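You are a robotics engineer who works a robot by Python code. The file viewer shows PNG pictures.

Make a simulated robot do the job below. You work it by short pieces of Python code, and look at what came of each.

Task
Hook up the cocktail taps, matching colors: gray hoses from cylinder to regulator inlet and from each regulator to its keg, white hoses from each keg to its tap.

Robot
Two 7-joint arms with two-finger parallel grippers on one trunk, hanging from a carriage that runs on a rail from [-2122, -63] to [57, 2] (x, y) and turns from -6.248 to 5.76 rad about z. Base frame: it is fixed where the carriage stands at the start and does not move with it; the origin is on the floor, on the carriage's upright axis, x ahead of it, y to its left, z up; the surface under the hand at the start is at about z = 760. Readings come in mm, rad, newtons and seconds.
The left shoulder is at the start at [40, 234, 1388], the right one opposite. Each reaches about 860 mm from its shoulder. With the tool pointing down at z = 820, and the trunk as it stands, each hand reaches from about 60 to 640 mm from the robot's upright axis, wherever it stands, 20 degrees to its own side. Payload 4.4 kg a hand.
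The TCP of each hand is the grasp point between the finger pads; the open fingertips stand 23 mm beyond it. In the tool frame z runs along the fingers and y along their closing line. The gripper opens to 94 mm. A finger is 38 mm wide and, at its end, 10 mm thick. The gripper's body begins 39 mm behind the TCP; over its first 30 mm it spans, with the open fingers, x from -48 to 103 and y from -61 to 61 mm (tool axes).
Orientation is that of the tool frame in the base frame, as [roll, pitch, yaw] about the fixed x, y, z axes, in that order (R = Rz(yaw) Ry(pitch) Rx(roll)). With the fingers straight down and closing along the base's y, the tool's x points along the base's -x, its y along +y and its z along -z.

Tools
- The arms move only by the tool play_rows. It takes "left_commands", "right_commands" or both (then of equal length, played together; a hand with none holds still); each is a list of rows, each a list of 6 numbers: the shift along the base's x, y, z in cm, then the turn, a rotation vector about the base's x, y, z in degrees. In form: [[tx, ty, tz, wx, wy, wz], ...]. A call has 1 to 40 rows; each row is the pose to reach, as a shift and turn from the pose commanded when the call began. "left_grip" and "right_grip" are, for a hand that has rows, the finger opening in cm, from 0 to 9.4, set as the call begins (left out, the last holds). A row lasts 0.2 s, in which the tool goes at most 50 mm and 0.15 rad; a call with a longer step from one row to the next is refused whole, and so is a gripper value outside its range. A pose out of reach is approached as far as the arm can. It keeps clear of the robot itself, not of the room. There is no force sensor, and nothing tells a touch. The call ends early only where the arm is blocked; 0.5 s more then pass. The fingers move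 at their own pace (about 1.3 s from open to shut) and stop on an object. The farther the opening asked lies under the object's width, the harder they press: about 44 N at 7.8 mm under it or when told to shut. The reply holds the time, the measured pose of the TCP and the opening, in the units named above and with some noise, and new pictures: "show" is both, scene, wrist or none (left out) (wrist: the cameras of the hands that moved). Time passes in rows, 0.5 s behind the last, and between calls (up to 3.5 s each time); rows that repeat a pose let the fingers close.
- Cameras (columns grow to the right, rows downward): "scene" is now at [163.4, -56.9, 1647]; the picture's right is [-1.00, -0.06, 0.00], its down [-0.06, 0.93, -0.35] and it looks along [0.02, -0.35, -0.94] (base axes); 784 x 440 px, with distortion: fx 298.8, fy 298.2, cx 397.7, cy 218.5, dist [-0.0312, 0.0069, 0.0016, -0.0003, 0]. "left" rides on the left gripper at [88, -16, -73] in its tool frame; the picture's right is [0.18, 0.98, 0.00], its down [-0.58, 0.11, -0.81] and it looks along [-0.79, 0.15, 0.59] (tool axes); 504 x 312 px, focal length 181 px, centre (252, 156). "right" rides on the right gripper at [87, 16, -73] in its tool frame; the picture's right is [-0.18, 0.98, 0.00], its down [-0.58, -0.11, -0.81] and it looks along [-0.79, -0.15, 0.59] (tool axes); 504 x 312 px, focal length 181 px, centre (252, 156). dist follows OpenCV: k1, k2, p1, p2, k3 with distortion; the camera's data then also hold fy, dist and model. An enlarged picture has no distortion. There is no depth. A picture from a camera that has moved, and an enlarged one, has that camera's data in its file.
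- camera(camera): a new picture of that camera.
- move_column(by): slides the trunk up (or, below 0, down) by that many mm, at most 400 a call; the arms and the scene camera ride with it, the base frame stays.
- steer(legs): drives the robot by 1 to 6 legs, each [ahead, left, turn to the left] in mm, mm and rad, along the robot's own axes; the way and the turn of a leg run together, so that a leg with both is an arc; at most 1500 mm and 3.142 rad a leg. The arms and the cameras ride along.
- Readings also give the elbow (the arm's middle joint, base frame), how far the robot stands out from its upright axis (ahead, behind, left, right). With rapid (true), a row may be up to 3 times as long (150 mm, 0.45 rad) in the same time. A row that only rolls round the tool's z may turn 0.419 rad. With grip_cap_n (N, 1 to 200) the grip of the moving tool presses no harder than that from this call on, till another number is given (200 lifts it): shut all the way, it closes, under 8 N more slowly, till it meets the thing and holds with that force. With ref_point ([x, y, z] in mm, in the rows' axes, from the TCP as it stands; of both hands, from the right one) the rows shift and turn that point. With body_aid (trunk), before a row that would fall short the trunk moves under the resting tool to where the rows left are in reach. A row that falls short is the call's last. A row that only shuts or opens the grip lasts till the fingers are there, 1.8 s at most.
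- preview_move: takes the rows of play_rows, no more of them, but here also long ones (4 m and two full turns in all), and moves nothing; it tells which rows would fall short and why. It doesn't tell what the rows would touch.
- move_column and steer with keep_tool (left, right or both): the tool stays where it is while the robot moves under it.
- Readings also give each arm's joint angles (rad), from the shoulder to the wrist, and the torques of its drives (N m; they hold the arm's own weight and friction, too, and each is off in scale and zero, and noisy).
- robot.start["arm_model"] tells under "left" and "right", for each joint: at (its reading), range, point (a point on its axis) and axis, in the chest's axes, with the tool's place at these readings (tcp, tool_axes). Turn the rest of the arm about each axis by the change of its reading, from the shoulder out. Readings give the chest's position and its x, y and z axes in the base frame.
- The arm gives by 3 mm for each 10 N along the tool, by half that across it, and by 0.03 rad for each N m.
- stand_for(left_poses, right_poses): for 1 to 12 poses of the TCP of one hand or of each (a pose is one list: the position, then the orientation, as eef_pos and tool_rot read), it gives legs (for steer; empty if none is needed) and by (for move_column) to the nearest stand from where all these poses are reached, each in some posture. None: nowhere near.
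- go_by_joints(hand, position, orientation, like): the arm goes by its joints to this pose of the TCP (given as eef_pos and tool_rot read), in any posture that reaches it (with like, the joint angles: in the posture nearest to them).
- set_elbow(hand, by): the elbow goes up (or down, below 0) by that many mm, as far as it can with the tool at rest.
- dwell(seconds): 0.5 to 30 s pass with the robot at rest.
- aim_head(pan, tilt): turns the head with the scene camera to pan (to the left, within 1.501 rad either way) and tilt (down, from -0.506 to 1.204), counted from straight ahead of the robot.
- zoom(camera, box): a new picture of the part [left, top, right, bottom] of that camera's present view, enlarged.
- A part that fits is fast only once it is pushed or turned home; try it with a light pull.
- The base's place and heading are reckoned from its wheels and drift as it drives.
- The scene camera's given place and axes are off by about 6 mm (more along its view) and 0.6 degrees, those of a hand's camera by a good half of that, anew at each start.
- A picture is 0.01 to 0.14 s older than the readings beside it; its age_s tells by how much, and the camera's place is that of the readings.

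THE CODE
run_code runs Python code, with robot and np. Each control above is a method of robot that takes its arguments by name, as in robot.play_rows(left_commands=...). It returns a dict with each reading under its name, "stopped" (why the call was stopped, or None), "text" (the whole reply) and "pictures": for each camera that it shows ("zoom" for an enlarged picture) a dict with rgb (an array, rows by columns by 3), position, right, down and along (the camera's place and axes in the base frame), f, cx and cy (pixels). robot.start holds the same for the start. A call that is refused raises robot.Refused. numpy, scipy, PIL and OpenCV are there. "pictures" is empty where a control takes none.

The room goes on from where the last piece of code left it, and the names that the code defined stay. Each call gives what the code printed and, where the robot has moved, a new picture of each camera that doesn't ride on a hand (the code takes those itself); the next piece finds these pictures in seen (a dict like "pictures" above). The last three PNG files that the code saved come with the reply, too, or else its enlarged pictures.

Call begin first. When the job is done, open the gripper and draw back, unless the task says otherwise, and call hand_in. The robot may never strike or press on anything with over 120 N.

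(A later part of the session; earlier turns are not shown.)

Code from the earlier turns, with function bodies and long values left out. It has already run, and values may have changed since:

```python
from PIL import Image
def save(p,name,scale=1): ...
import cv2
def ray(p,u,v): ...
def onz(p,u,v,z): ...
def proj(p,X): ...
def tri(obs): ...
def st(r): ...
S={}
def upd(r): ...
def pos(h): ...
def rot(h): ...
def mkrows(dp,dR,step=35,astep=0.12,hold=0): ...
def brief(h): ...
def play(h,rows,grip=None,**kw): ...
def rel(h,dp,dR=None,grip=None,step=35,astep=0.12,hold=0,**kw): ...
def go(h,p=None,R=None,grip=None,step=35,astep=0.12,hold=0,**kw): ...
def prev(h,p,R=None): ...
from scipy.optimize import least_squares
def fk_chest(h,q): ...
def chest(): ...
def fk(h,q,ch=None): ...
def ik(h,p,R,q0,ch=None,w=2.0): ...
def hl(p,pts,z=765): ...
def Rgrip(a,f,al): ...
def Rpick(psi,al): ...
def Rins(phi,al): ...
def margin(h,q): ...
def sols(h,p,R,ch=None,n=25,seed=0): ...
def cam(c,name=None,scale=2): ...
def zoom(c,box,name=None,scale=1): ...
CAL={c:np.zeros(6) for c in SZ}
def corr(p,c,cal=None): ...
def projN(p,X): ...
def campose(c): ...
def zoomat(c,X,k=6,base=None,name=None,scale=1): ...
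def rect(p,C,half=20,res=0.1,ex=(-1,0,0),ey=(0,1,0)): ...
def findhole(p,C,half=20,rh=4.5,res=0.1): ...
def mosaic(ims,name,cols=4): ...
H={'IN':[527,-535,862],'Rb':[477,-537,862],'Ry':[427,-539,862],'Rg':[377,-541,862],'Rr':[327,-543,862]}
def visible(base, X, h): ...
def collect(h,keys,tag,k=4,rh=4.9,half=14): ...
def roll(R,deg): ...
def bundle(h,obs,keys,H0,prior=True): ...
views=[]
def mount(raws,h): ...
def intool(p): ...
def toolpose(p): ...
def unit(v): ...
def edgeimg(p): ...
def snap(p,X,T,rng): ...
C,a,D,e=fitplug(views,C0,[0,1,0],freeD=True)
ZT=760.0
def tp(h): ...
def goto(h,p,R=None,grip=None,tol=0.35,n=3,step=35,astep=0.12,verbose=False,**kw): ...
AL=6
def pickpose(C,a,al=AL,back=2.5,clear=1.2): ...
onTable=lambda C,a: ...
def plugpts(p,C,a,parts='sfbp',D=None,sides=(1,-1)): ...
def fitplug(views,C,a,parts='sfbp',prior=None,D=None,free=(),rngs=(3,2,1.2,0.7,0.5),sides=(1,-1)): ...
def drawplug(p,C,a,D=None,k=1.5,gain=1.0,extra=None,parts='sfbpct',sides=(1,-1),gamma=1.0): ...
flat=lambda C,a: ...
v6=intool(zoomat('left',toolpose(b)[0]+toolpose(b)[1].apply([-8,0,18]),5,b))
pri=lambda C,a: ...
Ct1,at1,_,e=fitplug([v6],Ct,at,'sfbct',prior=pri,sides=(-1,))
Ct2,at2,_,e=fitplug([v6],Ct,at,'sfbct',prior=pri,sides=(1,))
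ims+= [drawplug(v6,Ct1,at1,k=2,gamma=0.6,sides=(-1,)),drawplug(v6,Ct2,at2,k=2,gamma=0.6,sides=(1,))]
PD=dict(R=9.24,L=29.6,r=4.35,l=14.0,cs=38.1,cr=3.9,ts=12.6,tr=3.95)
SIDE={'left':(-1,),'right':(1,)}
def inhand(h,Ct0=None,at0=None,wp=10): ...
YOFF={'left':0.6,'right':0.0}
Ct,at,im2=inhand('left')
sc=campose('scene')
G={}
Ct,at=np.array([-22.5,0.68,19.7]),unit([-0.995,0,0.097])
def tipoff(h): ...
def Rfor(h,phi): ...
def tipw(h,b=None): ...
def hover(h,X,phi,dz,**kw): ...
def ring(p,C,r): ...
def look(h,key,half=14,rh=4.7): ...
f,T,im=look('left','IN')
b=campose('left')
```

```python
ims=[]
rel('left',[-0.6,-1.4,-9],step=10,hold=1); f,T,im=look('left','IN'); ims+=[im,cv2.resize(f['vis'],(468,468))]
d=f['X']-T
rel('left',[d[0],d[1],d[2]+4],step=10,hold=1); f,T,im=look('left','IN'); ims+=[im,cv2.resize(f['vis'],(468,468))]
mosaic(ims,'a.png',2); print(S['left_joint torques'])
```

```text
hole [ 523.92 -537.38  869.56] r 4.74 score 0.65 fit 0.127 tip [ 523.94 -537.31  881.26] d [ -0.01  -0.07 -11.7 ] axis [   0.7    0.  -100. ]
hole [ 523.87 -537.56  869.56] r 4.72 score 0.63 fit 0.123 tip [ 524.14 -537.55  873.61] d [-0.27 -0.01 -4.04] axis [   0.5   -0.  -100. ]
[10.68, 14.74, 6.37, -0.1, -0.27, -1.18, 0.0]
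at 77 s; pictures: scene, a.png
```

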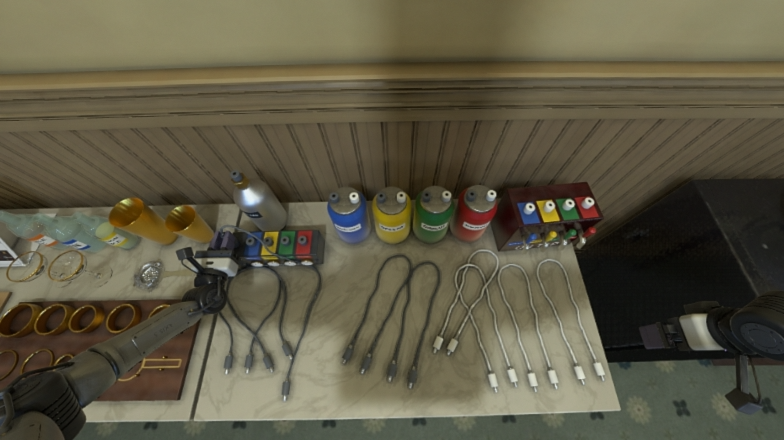

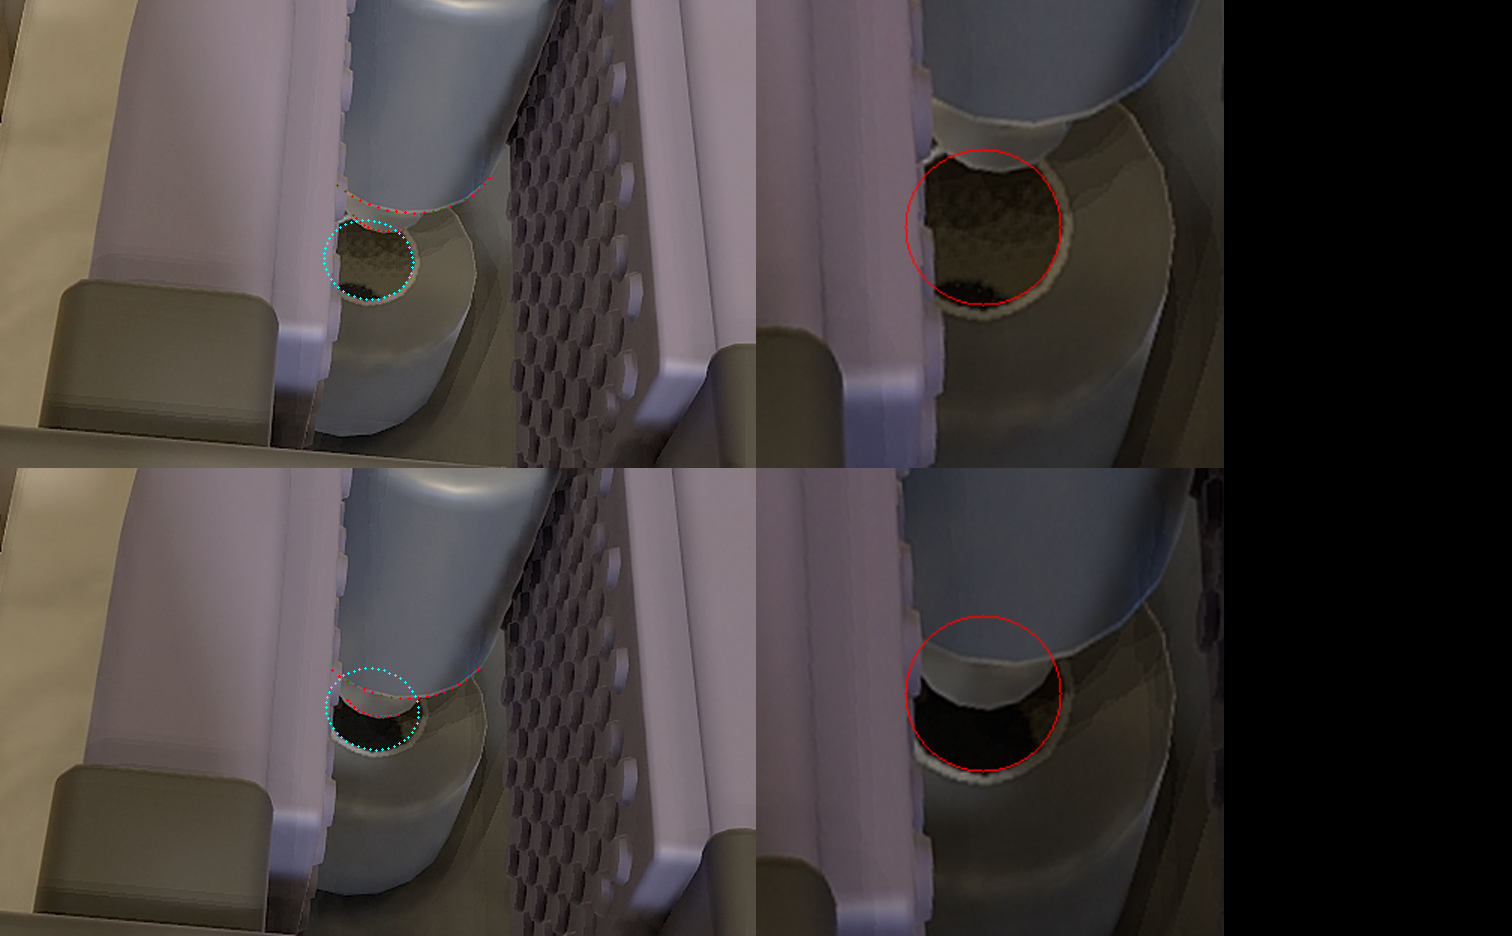

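```python
def jac(h,X):
    q=np.array(S[h+'_joint angles']); p0,R0,_=fk(h,q); loc=R0.T@(X-p0); J=[]
    for i in range(7):
        dq=np.zeros(7); dq[i]=1e-4; p1,R1,_=fk(h,q+dq); J.append(((p1+R1@loc)-X)/1e-4/1000)
    return np.array(J)
def tau(h): return np.array(S[h+'_joint torques'])
def force(h,t0):
    X=pos(h)+rot(h).apply(tipoff(h)); w=np.array([1,1,1.5,1.5,3,3,3.])
    return np.linalg.lstsq(jac(h,X)*w[:,None],(tau(h)-t0)*w,rcond=None)[0]
def state(h,key):
    b=campose(h); T=(tipw(h,b)+pos(h)+rot(h).apply(tipoff(h)))/2; return b,T-H[key]
def pic(h,key,b,k=1.0):
    c_,R_=toolpose(b); p=zoomat(h,c_+R_.apply(G[h][0]+[4,0,-3]),5,b)
    return drawplug(p,c_+R_.apply(G[h][0]),R_.apply(G[h][1]),k=k,gamma=0.7,sides=SIDE[h],parts='fc')
def stepdown(h,key,steps,t0,cmd0,lagmax=2.5):
    ims=[]; c=cmd0
    for s_ in steps:
        rel(h,[0,0,-s_],hold=1); c-=s_; b,d=state(h,key); F=force(h,t0); ims.append(pic(h,key,b))
        print('cmd',round(c,1),'tip-hole',d,'lag',round(d[2]-c,1),'F',F,'w',S[h+'_grip_width'])
        if d[2]-c>lagmax or S['stopped']: break
    return c,ims
t0=tau('left'); rel('left',[-0.25,0,0])
c,ims=stepdown('left','IN',[3,3,3,3,3,3],t0,4.0)
mosaic(ims,'a.png',3)
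```

```text
cmd 1.0 tip-hole [ 2.24 -1.94  1.76] lag 0.8 F [-0.53 -1.52 -0.46] w 17.3
cmd -2.0 tip-hole [ 0.03 -0.93 -1.11] lag 0.9 F [-0.25 -0.25  0.12] w 17.3
cmd -5.0 tip-hole [ 0.27 -0.68 -2.98] lag 2.0 F [ 1.24 -0.76 -2.01] w 17.3
cmd -8.0 tip-hole [ 0.15 -0.31 -6.83] lag 1.2 F [ 3.05 -3.3  -5.54] w 17.3
cmd -11.0 tip-hole [ 0.15 -0.67 -8.68] lag 2.3 F [ 3.36 -2.55 -8.05] w 17.3
cmd -14.0 tip-hole [  0.29  -0.68 -10.07] lag 3.9 F [  3.82  -3.68 -12.2 ] w 17.3
at 81 s; pictures: scene, a.png
```

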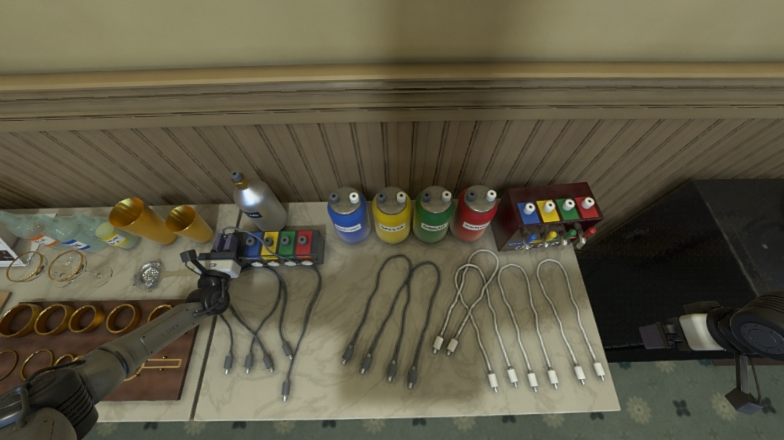

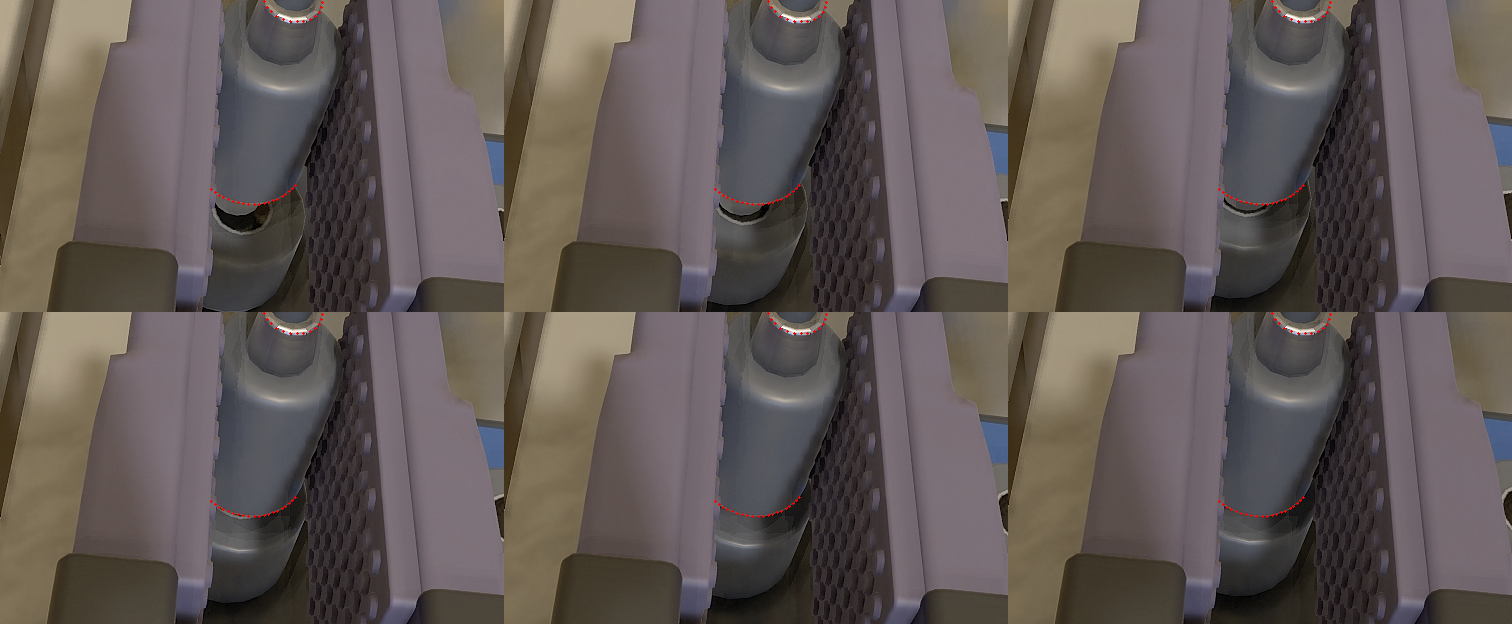

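```python
c,ims=stepdown('left','IN',[2,2,2,2],t0,c,lagmax=9)
mosaic(ims,'a.png',3)
sc=campose('scene'); zoomat('scene',H['IN']+np.array([0,0,15]),6,sc,'b.png',1.3); brief('left')
```

```text
cmd -16.0 tip-hole [  0.3   -1.02 -12.36] lag 3.6 F [  2.91  -4.63 -11.39] w 17.3
cmd -18.0 tip-hole [  0.23  -1.58 -15.32] lag 2.7 F [  4.1   -4.85 -11.93] w 17.3
cmd -20.0 tip-hole [  0.22  -1.61 -15.42] lag 4.6 F [  4.92  -7.39 -18.01] w 17.3
cmd -22.0 tip-hole [  0.66  -1.9  -14.82] lag 7.2 F [  5.78  -6.56 -21.75] w 17.3
left pos [ 524.  -521.3  892.1] rpy [3.128, -1.484, -1.525] w 17.3 q [0.421, 0.906, -1.236, 1.161, -1.515, -0.784, -0.34] elb [557.7, -145.0, 1151.3] stopped None
at 83 s; pictures: scene, a.png, b.png
```

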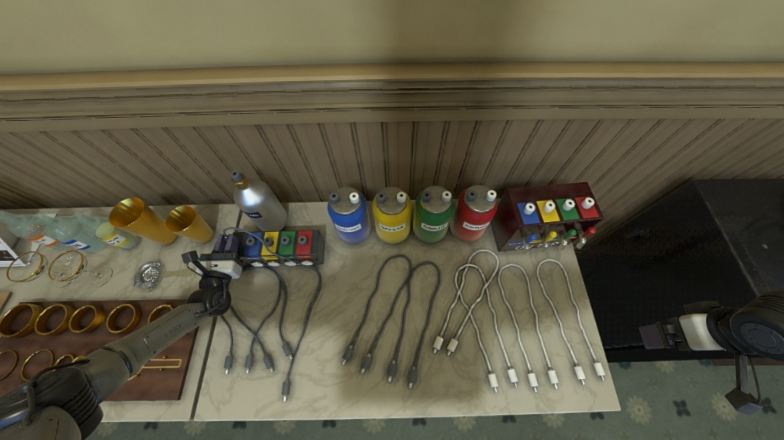

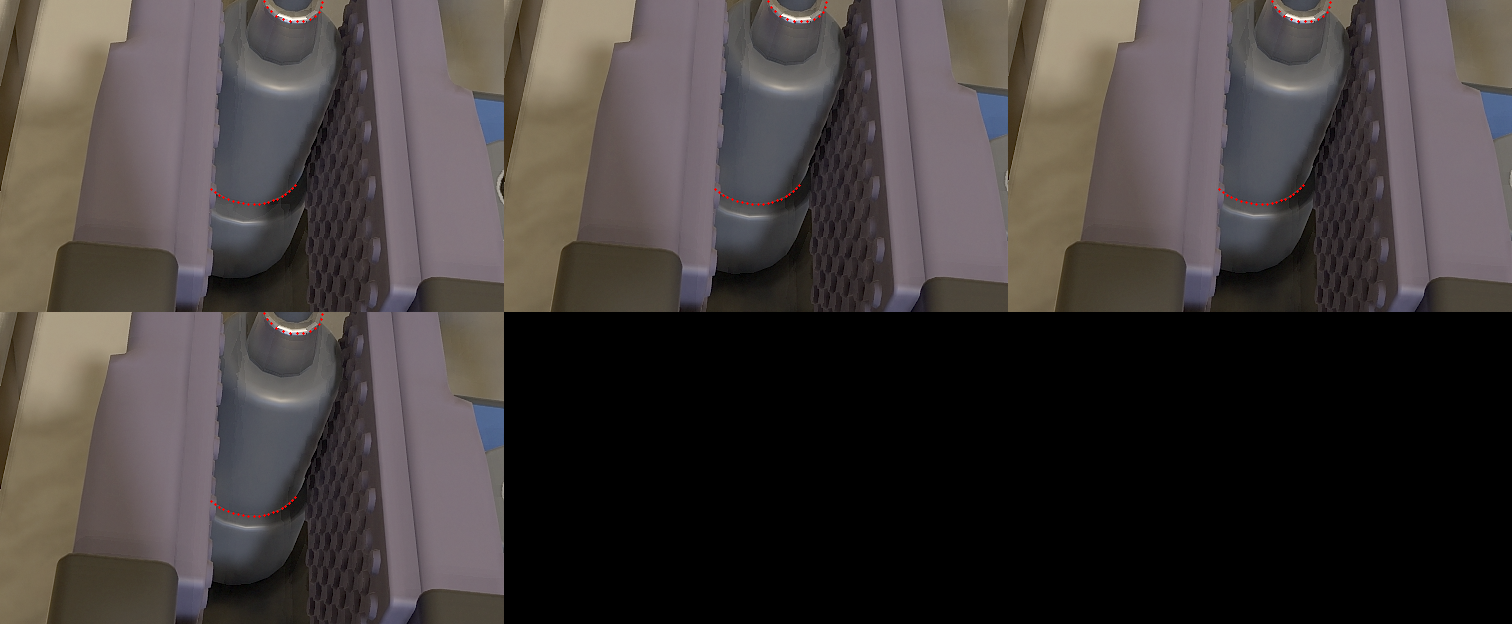

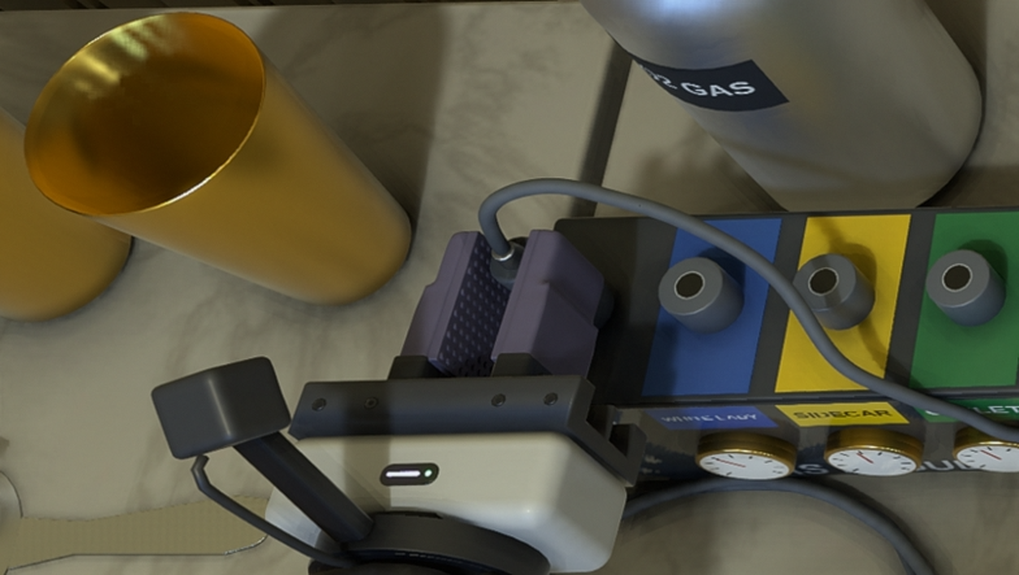

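```python
c,ims=stepdown('left','IN',[-6.5,-2,-1.5],t0,c,lagmax=9)
mosaic(ims,'a.png',3)
```

```text
cmd -15.5 tip-hole [  0.35  -1.09 -14.69] lag 0.8 F [ 2.12 -0.17 -1.67] w 17.3
cmd -13.5 tip-hole [  0.55  -1.31 -14.6 ] lag -1.1 F [1.75 0.03 4.05] w 17.3
cmd -12.0 tip-hole [  0.35  -1.53 -14.52] lag -2.5 F [0.16 2.9  8.48] w 17.3
at 84 s; pictures: scene, a.png
```

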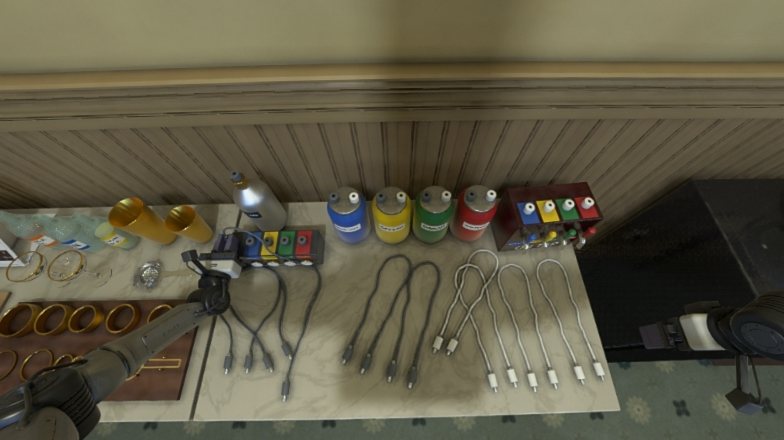

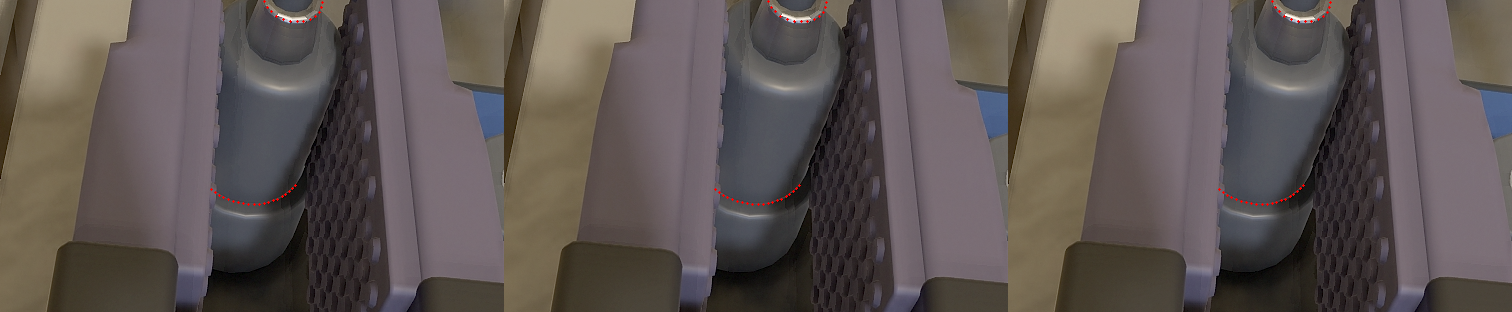

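```python
def release(h,dz=0,w=3.2,back=55):
    if dz: rel(h,[0,0,dz],hold=1)
    play(h,[[0,0,0,0,0,0]]*3,grip=w)
    z=rot(h).apply([0,0,1]); rel(h,-z*back+[0,0,4],step=20,hold=1)
release('left',-3.5); brief('left')
b=campose('left'); p=zoomat('left',H['IN']+np.array([0,0,10]),4,b)
go('left',[470,-380,950]); 
sc=campose('scene'); q=zoomat('scene',[380,-380,780],2.2,sc,'b.png',1.5); save(p,'a.png',2)
```

```text
left pos [ 523.  -466.3  902. ] rpy [-3.113, -1.471, -1.566] w 32.3 q [0.305, 1.019, -1.211, 1.361, -1.447, -0.853, -0.44] elb [583.7, -111.4, 1171.1] stopped None
at 89 s; pictures: scene, b.png, a.png
```

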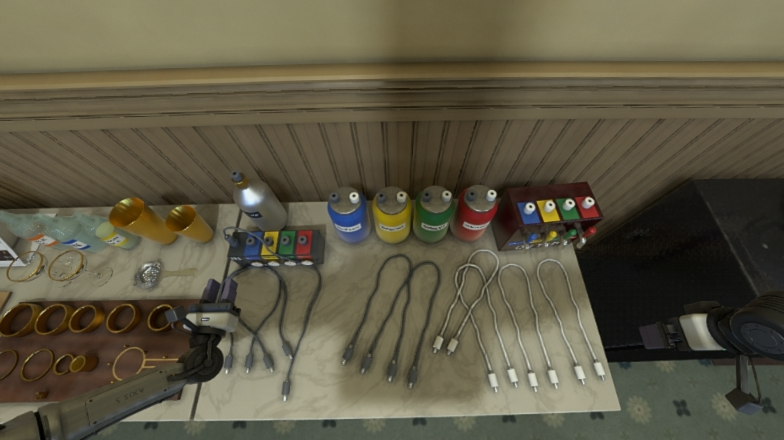

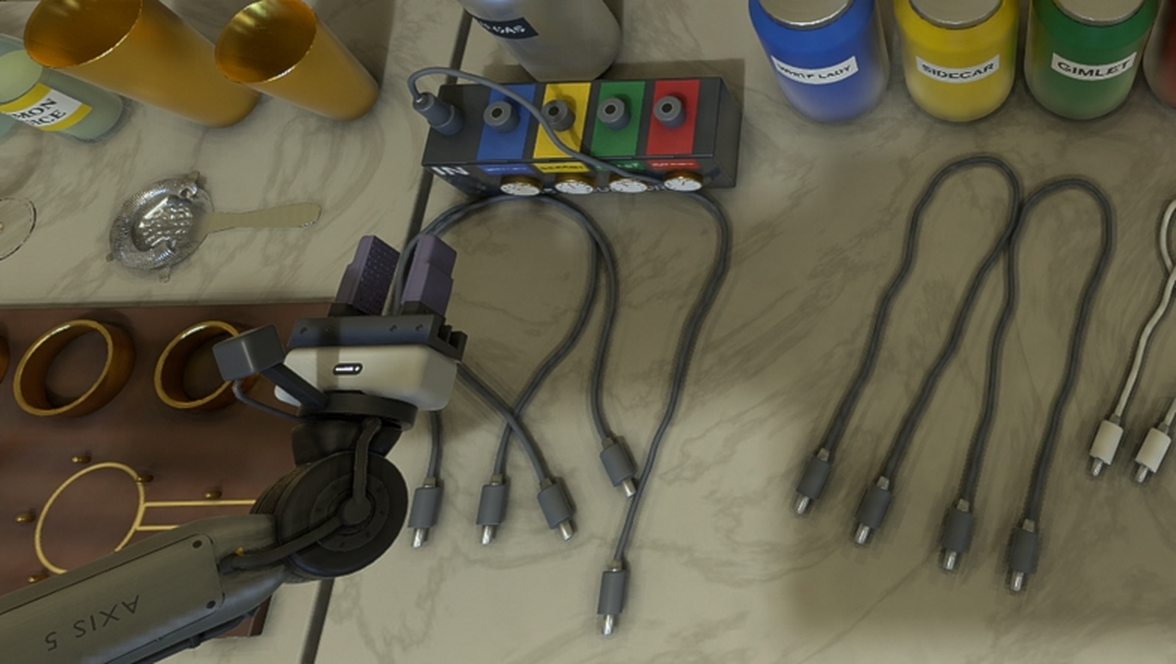

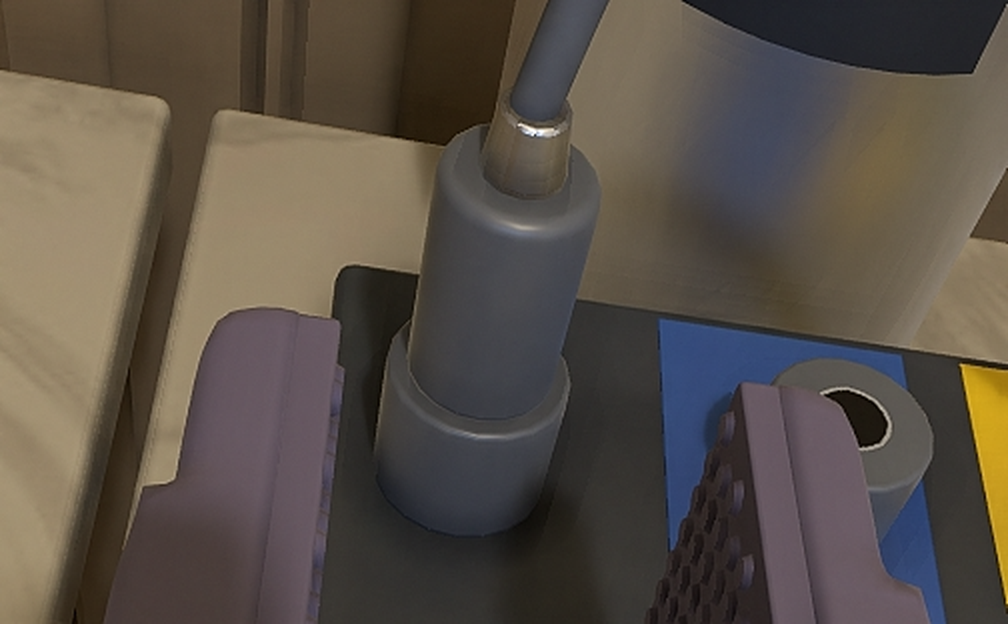

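```python
for k in ['IN','Rb','Ry','Rg','Rr']: H[k]=np.array(H[k],float); H[k][2]=868.6
H['CY']=np.array([462,-650,1045.])
print(robot.preview_move(left_commands=mkrows(np.array([462,-570,1110])-pos('left'),Rins(-90,15)*rot('left').inv()))['text'])
go('left',[462,-450,1110],Rins(-90,15),grip=9.4); go('left',[462,-570,1110],hold=1); brief('left')
b=campose('left'); save(b,'a.png',2); p=zoomat('left',H['CY'],3,b,'b.png',1.5)
f=findhole(p,H['CY'],28,4.8); print(f['X'],f['r'],f['score'],f['fit'])
```

```text
every row is in reach
left pos [ 461.9 -571.  1109.7] rpy [3.136, -1.313, -1.568] w 94.0 q [0.656, 1.183, -1.098, 1.831, -0.38, -0.592, -1.431] elb [619.1, -145.7, 1258.0] stopped None
[ 472.01 -649.05 1045.  ] 4.374097536858918 1.1140465 0.027788504508503564
at 92 s; pictures: scene, a.png, b.png
```

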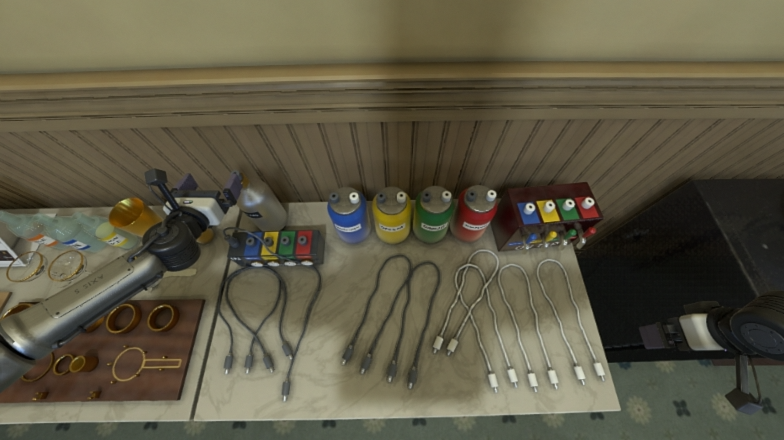

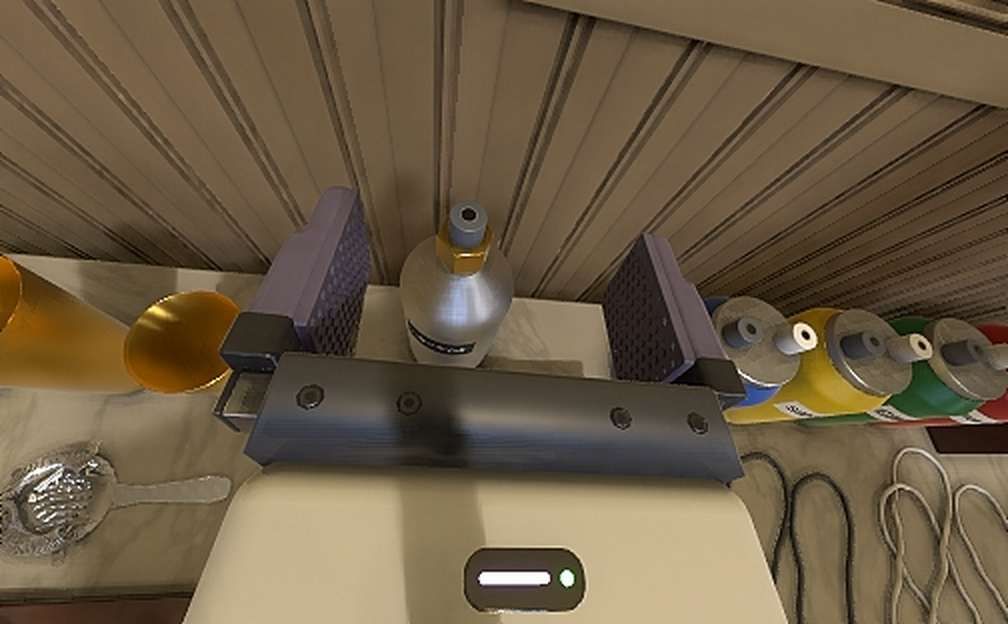

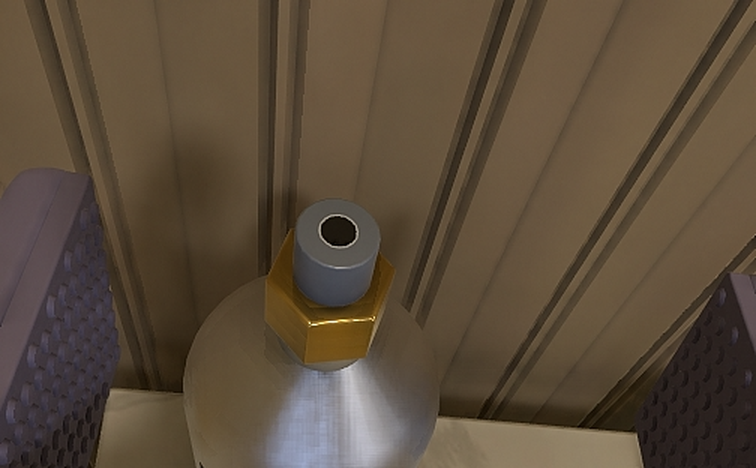

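```python
def guess(f,rtrue=4.85):
    o=f['p']['position']; return o+(f['X']-o)*rtrue/f['r']
H['CY']=guess(f); print(H['CY'])
def survey(h,keys,poses,rh=4.85,half=12,reset=True):
    obs={k:[] for k in keys}; ims=[]
    for p_,R_ in poses:
        go(h,p_,R_,hold=1)
        if S['stopped']: break
        base=campose(h)
        for k in keys:
            if not visible(base,H[k],h): continue
            p=zoomat(h,H[k],5,base); r_=rh[k] if isinstance(rh,dict) else rh; f=findhole(p,H[k],half,r_)
            ok=f['score']>0.25 and f['fit']<0.09 and abs(f['r']-r_)<0.7
            ims.append(cv2.resize(f['vis'],(120,120)))
            if ok:
                # average the two independent pose readings
                c_,Rt=toolpose(p); p=dict(p); p['position']=p['position']+(pos(h)-c_)/2
                obs[k].append((p,*f['uv'],f['r'],f['X']))
    for k in keys:
        if len(obs[k])>=2:
            X,res=tri([o[:3] for o in obs[k]]); rs=[o[3]*(o[0]['position'][2]-X[2])/(o[0]['position'][2]-o[4][2]) for o in obs[k]]
            print(k,X,'res',res,'r',np.round(np.mean(rs),2)); H[k]=X
        else: print(k,'too few',len(obs[k]))
    return ims
X=H['CY']
ims=survey('left',['CY'],[(X+[0,90,50],Rins(-90,6)),(X+[70,50,55],Rins(-90,15)),(X+[0,25,55],Rins(-90,30)),(X+[-70,50,55],Rins(-90,15)),(X+[0,40,50],Rins(-90,6)),(X+[0,130,40],Rins(-90,6))])
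mosaic(ims,'a.png',8)
```

```text
[ 471.44 -662.89 1026.03]
CY [ 471.96 -660.31 1030.06] res [0.61 0.09 0.15 0.6  0.74] r 4.83
at 98 s; pictures: scene, a.png
```

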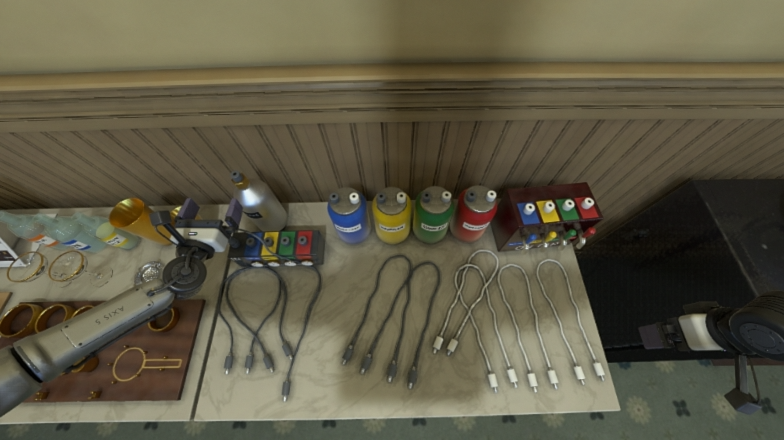

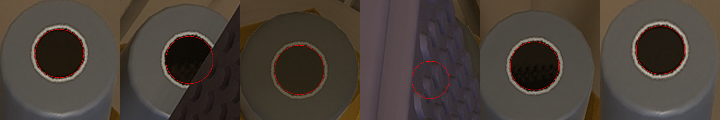

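```python
go('left',[400,-480,1080],Rins(-90,15)); go('left',[130,-520,1050],Rins(-95,15),hold=1); brief('left')
b=campose('left'); save(b,'a.png',2.5)
```

```text
left pos [ 130.5 -522.9 1052. ] rpy [-3.117, -1.3, -1.685] w 94.0 q [0.682, 0.543, -1.349, 1.908, -0.506, -1.196, -1.667] elb [450.1, -251.3, 1124.6] stopped None
at 102 s; pictures: scene, a.png
```

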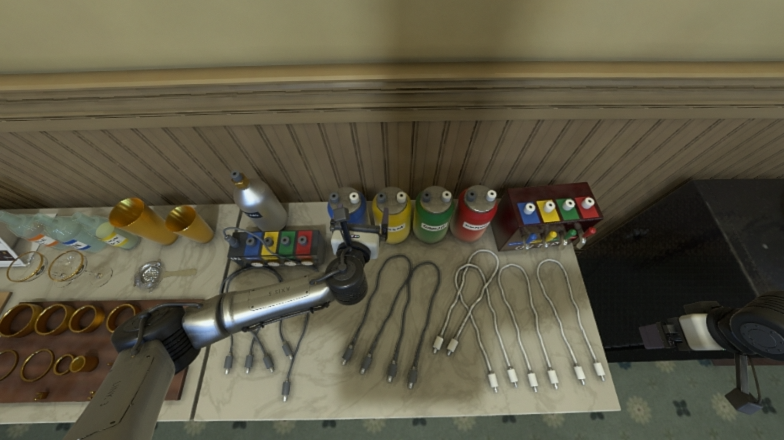

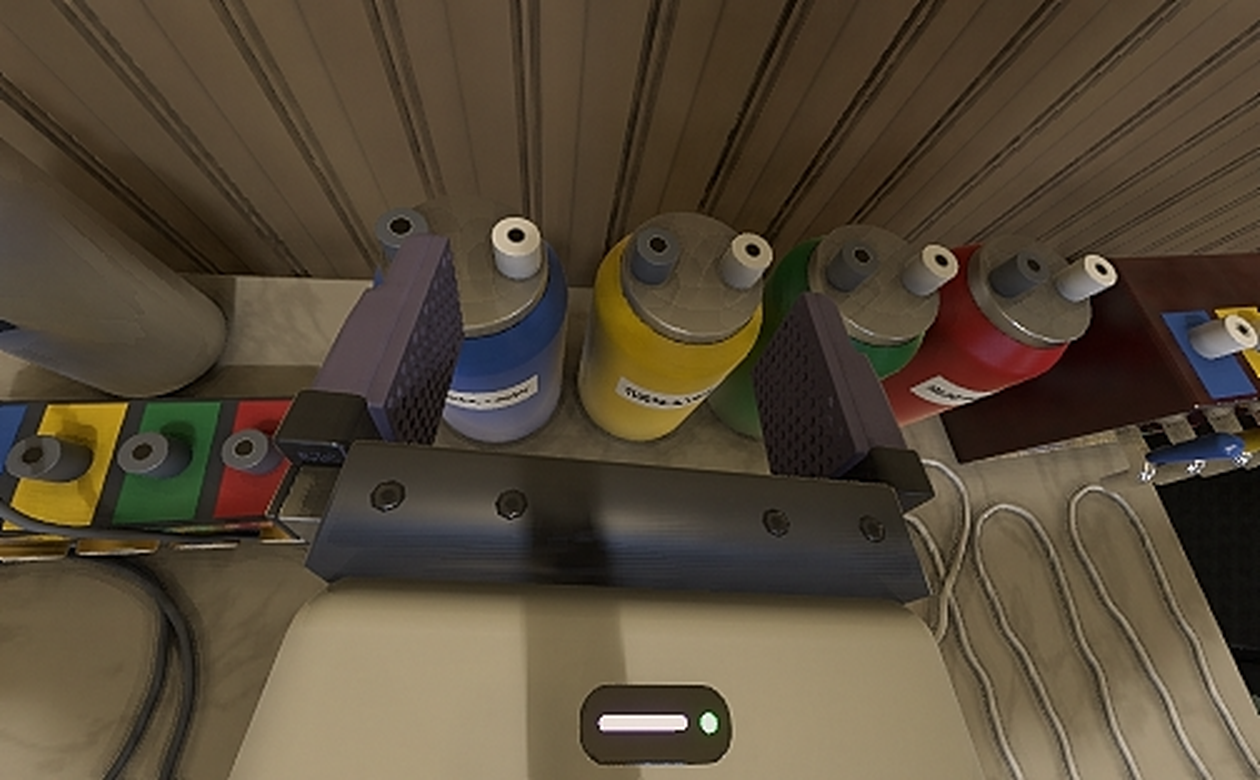

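```python
px={'Gb':(399,226),'Wb':(515,234),'Gy':(658,244),'Wy':(752,250),'Gg':(861,256),'Wg':(941,261),'Gr':(1034,266),'Wr':(1100,271)}
sc=campose('scene')
for k,(u,v) in px.items():
    X=onz(b,u/2.5,v/2.5,960); p=zoomat('left',X,5,b); f=findhole(p,X,12,4.5); print(k,f['X'],round(f['r'],2),f['fit']); H[k]=f['X']
RH={k:(4.85 if k[0]!='W' else 4.1) for k in H}
poses=[([220,-560,1020],Rins(-90,10)),([190,-600,1020],Rins(-90,10)),([130,-560,1015],Rins(-92,10)),([70,-600,1020],Rins(-95,10)),([10,-560,1015],Rins(-100,10)),([-50,-590,1020],Rins(-105,10)),([-100,-550,1020],Rins(-110,10))]
for p_,R_ in poses: print(ik('left',np.array(p_,float),R_,S['left_joint angles']))
```

```text
Gb [ 225.95 -637.25  960.  ] 5.07 0.032922094988876084
Wb [ 169.63 -637.31  960.  ] 4.05 0.04846692209059427
Gy [  93.21 -638.62  960.  ] 5.07 0.03153862422182812
Wy [  37.06 -640.3   960.  ] 4.03 0.036267999140021344
Gg [ -33.76 -642.61  960.  ] 5.07 0.03309257931361422
Wg [ -89.78 -644.31  960.  ] 4.03 0.03524663481312409
Gr [-160.53 -646.59  960.  ] 5.02 0.06412319580145152
Wr [-216.45 -648.26  960.  ] 3.98 0.06604739086043487
(array([ 0.65,  0.65, -1.31,  1.75, -0.68, -1.05, -1.44]), np.float64(0.010397926017039129))
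(array([ 0.7 ,  0.54, -1.31,  1.61, -0.65, -1.01, -1.46]), np.float64(0.012135314080206504))
(array([ 0.67,  0.46, -1.36,  1.67, -0.69, -1.12, -1.5 ]), np.float64(0.01007215651632222))
(array([ 0.74,  0.3 , -1.36,  1.48, -0.65, -1.04, -1.51]), np.float64(0.015208327318006408))
(array([ 0.71,  0.22, -1.41,  1.51, -0.69, -1.07, -1.54]), np.float64(0.015132086657113767))
(array([ 0.78,  0.08, -1.42,  1.3 , -0.67, -0.94, -1.52]), np.float64(0.02415515441734398))
(array([ 0.75,  0.01, -1.46,  1.32, -0.68, -0.95, -1.55]), np.float64(0.023683880785934208))
at 102 s; pictures: 294_zoom.png, 295_zoom.png, 296_zoom.png
```

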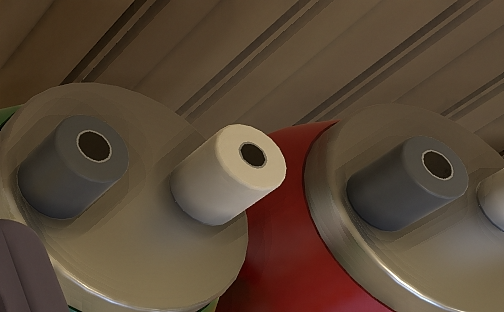

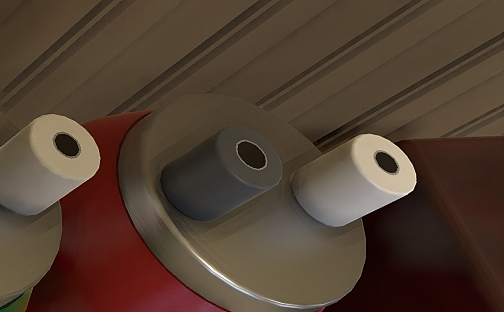

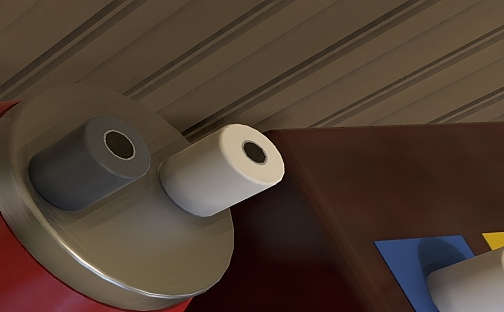

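```python
o=b['position']
for k in px: H[k]=o+(H[k]-o)*(o[2]-969)/(o[2]-960)
RH={k:(4.85 if k[0]!='W' else 3.87) for k in H}
poses=[(np.array(p_,float)+[0,0,8],R_) for p_,R_ in poses]
ims=survey('left',list(px),poses,RH,half=9)
mosaic(ims,'a.png',12); brief('left')
```

```text
Gb [ 223.47 -632.86  966.31] res [0.36 0.38 0.13 0.4 ] r 4.94
Wb [ 169.27 -631.31  968.27] res [0.15 0.41 0.65 0.5 ] r 3.89
Gy [  95.52 -632.9   968.14] res [0.63 0.32 1.48 0.74 0.54] r 4.89
Wy [  41.6  -634.77  967.86] res [0.61 0.45 0.33 1.52 0.57 0.7 ] r 3.91
Gg [ -26.51 -637.13  967.34] res [0.53 0.39 0.22 0.4  0.4 ] r 4.91
Wg [ -81.14 -639.11  967.14] res [0.76 0.21 1.17 0.42 0.45 0.57] r 3.91
Gr [-149.52 -641.17  967.27] res [0.41 0.89 0.47 0.54 0.36] r 4.88
Wr [-204.25 -643.17  966.76] res [0.46 0.84 0.45 0.68 0.34] r 3.88
left pos [-101.4 -549.5 1024.4] rpy [-3.131, -1.398, -1.93] w 94.0 q [0.752, 0.016, -1.452, 1.339, -0.679, -0.948, -1.571] elb [257.5, -295.4, 1107.2] stopped None
at 109 s; pictures: scene, a.png
```

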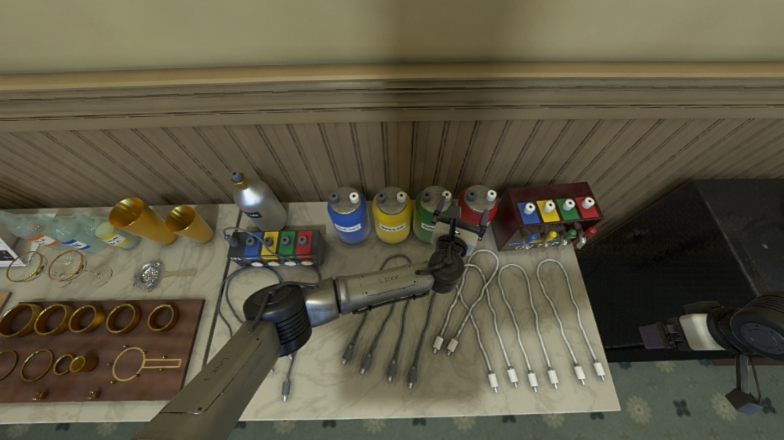

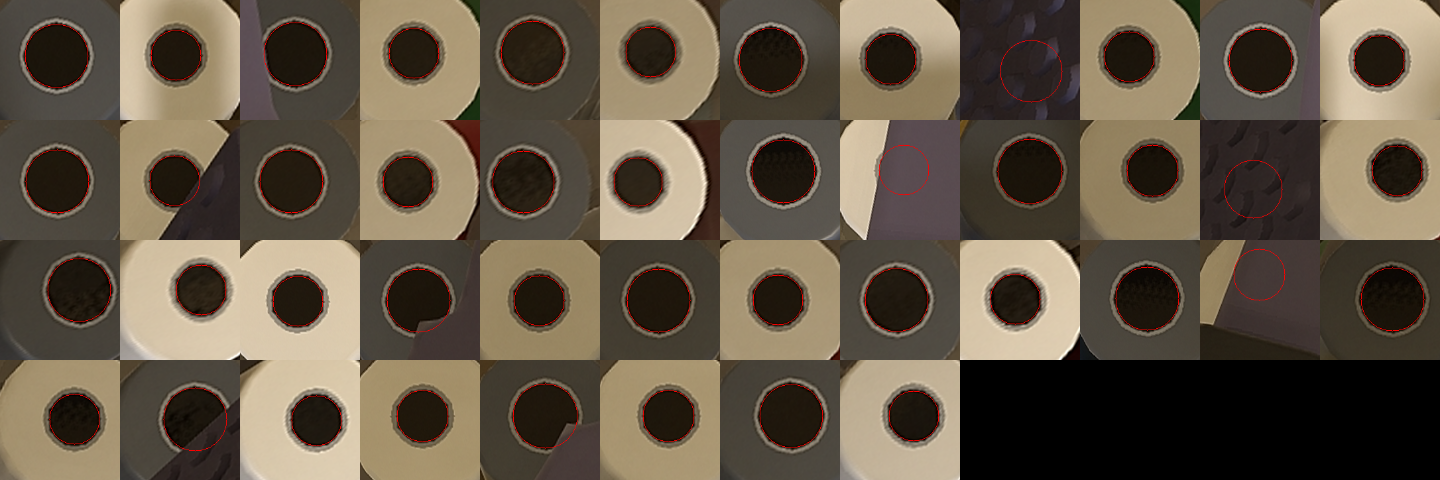

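```python
for k in px: H[k][2]=967.5
H['Gb'][:2]=[223.8,-632.0]; H['Wb'][:2]=[169.3,-631.9]
go('left',[150,-400,1030],Rins(-90,30)); go('left',[450,-280,960],Rpick(90,6)); brief('left')
sc=campose('scene'); sobs=[]; ims=[]
for k in ['Rb','Rg','Rr','CY']+list(px):
    p=zoomat('scene',H[k],6,sc); f=findhole(p,H[k],22,RH[k]); print(k,f['X']-H[k],round(f['r'],2),round(f['fit'],2)); ims.append(cv2.resize(f['vis'],(120,120)))
    sobs.append((p['raw'],f['uv'],H[k].copy()))
mosaic(ims,'a.png',12)
def fs(x): return np.r_[np.concatenate([(projN(corr(r_,'scene',x),X)-uv)*800/r_['f'] for r_,uv,X in sobs]),x[:3]/0.01*0.7,x[3:]/6*0.7]
s_=least_squares(fs,np.zeros(6),loss='soft_l1'); print(np.degrees(s_.x[:3]),s_.x[3:],s_.fun[:-6]); CAL['scene']=s_.x
sc=campose('scene'); q=zoomat('scene',[330,-220,769],5,sc)
im,X=rect(q,[330,-200,769.2],100,0.25); Image.fromarray(im).save('b.png')
```

```text
left pos [ 450.  -280.6  958.1] rpy [3.134, 0.101, -1.567] w 94.0 q [0.532, 1.363, -1.281, 2.096, 1.072, -1.129, -2.332] elb [642.3, -94.5, 1295.9] stopped None
Rb [-6.04 -6.16  0.  ] 4.61 0.04
Rg [-5.66 -5.81  0.  ] 4.62 0.03
Rr [-5.28 -5.68  0.  ] 4.63 0.03
CY [-8.28 -1.89  0.  ] 4.54 0.06
Gb [-3.63 -3.62  0.  ] 4.49 0.04
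Wb [-2.5  -3.71  0.  ] 3.6 0.03
Gy [-1.34 -3.92  0.  ] 4.56 0.03
Wy [-0.89 -3.68  0.  ] 3.67 0.05
Gg [-0.09 -3.55  0.  ] 4.59 0.04
Wg [ 0.98 -3.25  0.  ] 3.67 0.05
Gr [ 1.81 -3.23  0.  ] 4.58 0.03
Wr [ 2.91 -3.02  0.  ] 3.61 0.04
[-0.2  -0.07 -0.02] [  0.02   1.26 -13.63] [ 0.68  0.22 -0.24 -0.   -0.52 -0.08 -0.18 -0.45 -0.07  0.04  0.24  0.13  0.29  0.34 -0.04  0.17 -0.23  0.1   0.04 -0.12 -0.11 -0.09  0.2  -0.24]
at 114 s; pictures: scene, a.png, b.png
```

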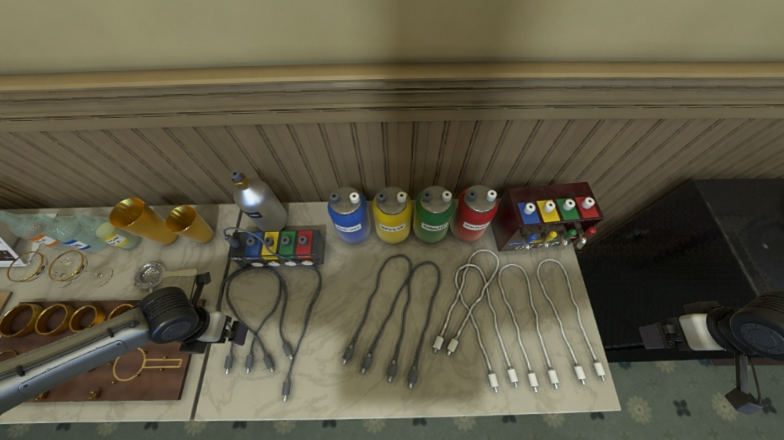

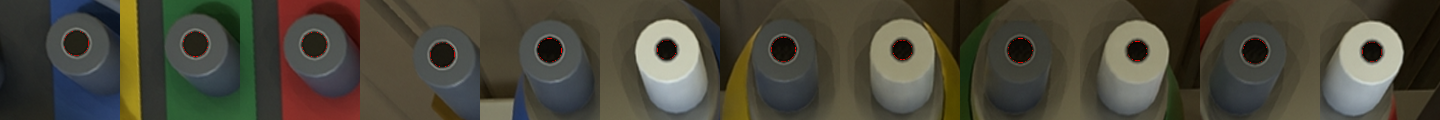

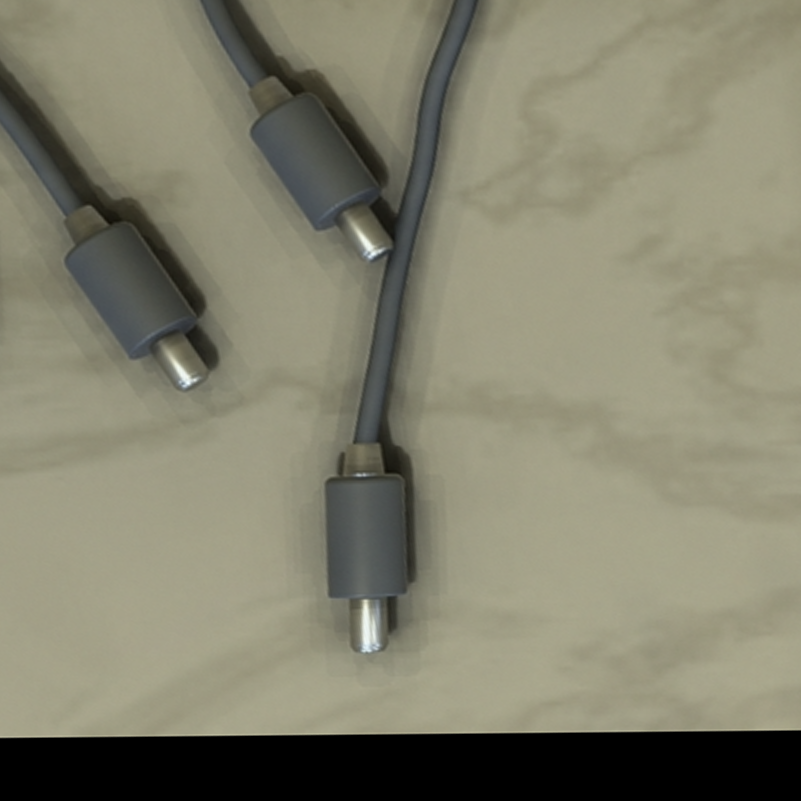

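```python
def top(C,half=100,res=0.25,k=5,name=None,z=769.2):
    sc=campose('scene'); q=zoomat('scene',[C[0],C[1],z],k,sc); im,X=rect(q,[C[0],C[1],z],half,res)
    if name: Image.fromarray(im).save(name)
    return q,im
def both(h):
    b=campose(h); c_,R_=toolpose(b); return b,(c_+pos(h))/2,R_
def approach(h,C,a,w=3.3,al=AL,up=28):
    C=np.array([C[0],C[1],ZT+9.2]); a=unit([a[0],a[1],0])
    pp,Rp=pickpose(C,a,al)
    go(h,pp+[0,0,up+40],Rp,grip=w); go(h,pp+[0,0,up],Rp,hold=1)
    b=campose(h); v=zoomat(h,C-12*a,4,b); C1,a1,_,e=fitplug([v],C,a,'sfbct',prior=onTable); print('seen',C1,a1,round(e,3),'guess off',C1-C)
    return C1,a1,drawplug(v,C1,a1,k=1.0,gamma=0.8,parts='sfbct')
def lower(h,C1,a1,al=AL,back=2.5):
    pp,Rp=pickpose(C1,a1,al,back); b,c_,R_=both(h); cc,_=toolpose(b); d=pp-cc; d[2]=pp[2]-c_[2]
    rel(h,[d[0],d[1],0],Rp*R_.inv()); rel(h,[0,0,d[2]+1.0],step=10,hold=1)
    b,c_,R_=both(h); cc,_=toolpose(b); v=zoomat(h,C1-12*a1,4,b); C2,a2,_,e=fitplug([v],C1,a1,'sfbct',prior=onTable)
    print('low',C2,a2,round(e,3),'in tool',R_.inv().apply(C2-cc),'z',c_[2])
    pp,Rp=pickpose(C2,a2,al,back); d=pp-cc; d[2]=np.clip(pp[2]-c_[2],-2,1); d=d-R_.apply([0,YOFF[h],0]); print('  trim',d)
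    return d,drawplug(v,C2,a2,k=1.0,gamma=0.8,parts='sfbct')
def grab(h,d,lift=(0,-8,45)):
    assert np.linalg.norm(d)<5
    rel(h,d,hold=1); play(h,[[0,0,0,0,0,0]]*4,grip=0); rel(h,lift,step=15,hold=1); print('w',S[h+'_grip_width'])
    Ct,at,im=inhand(h); G[h]=(Ct,at); return cv2.resize(im,(504,312))
C1,a1,im1=approach('left',[338.2,-150.8],[-0.026,1])
d,im2=lower('left',C1,a1)
mosaic([im1,im2],'a.png',3)
```

```text
seen [ 338.3  -150.6   769.21] [-0.03  1.    0.  ] 0.052 guess off [0.1  0.2  0.01]
low [ 339.49 -153.39  769.07] [-0.04  1.   -0.  ] 0.042 in tool [-19.85   0.07  19.45] z 787.4268996328835
  trim [ 0.67 -2.1  -1.37]
at 118 s; pictures: scene, a.png
```

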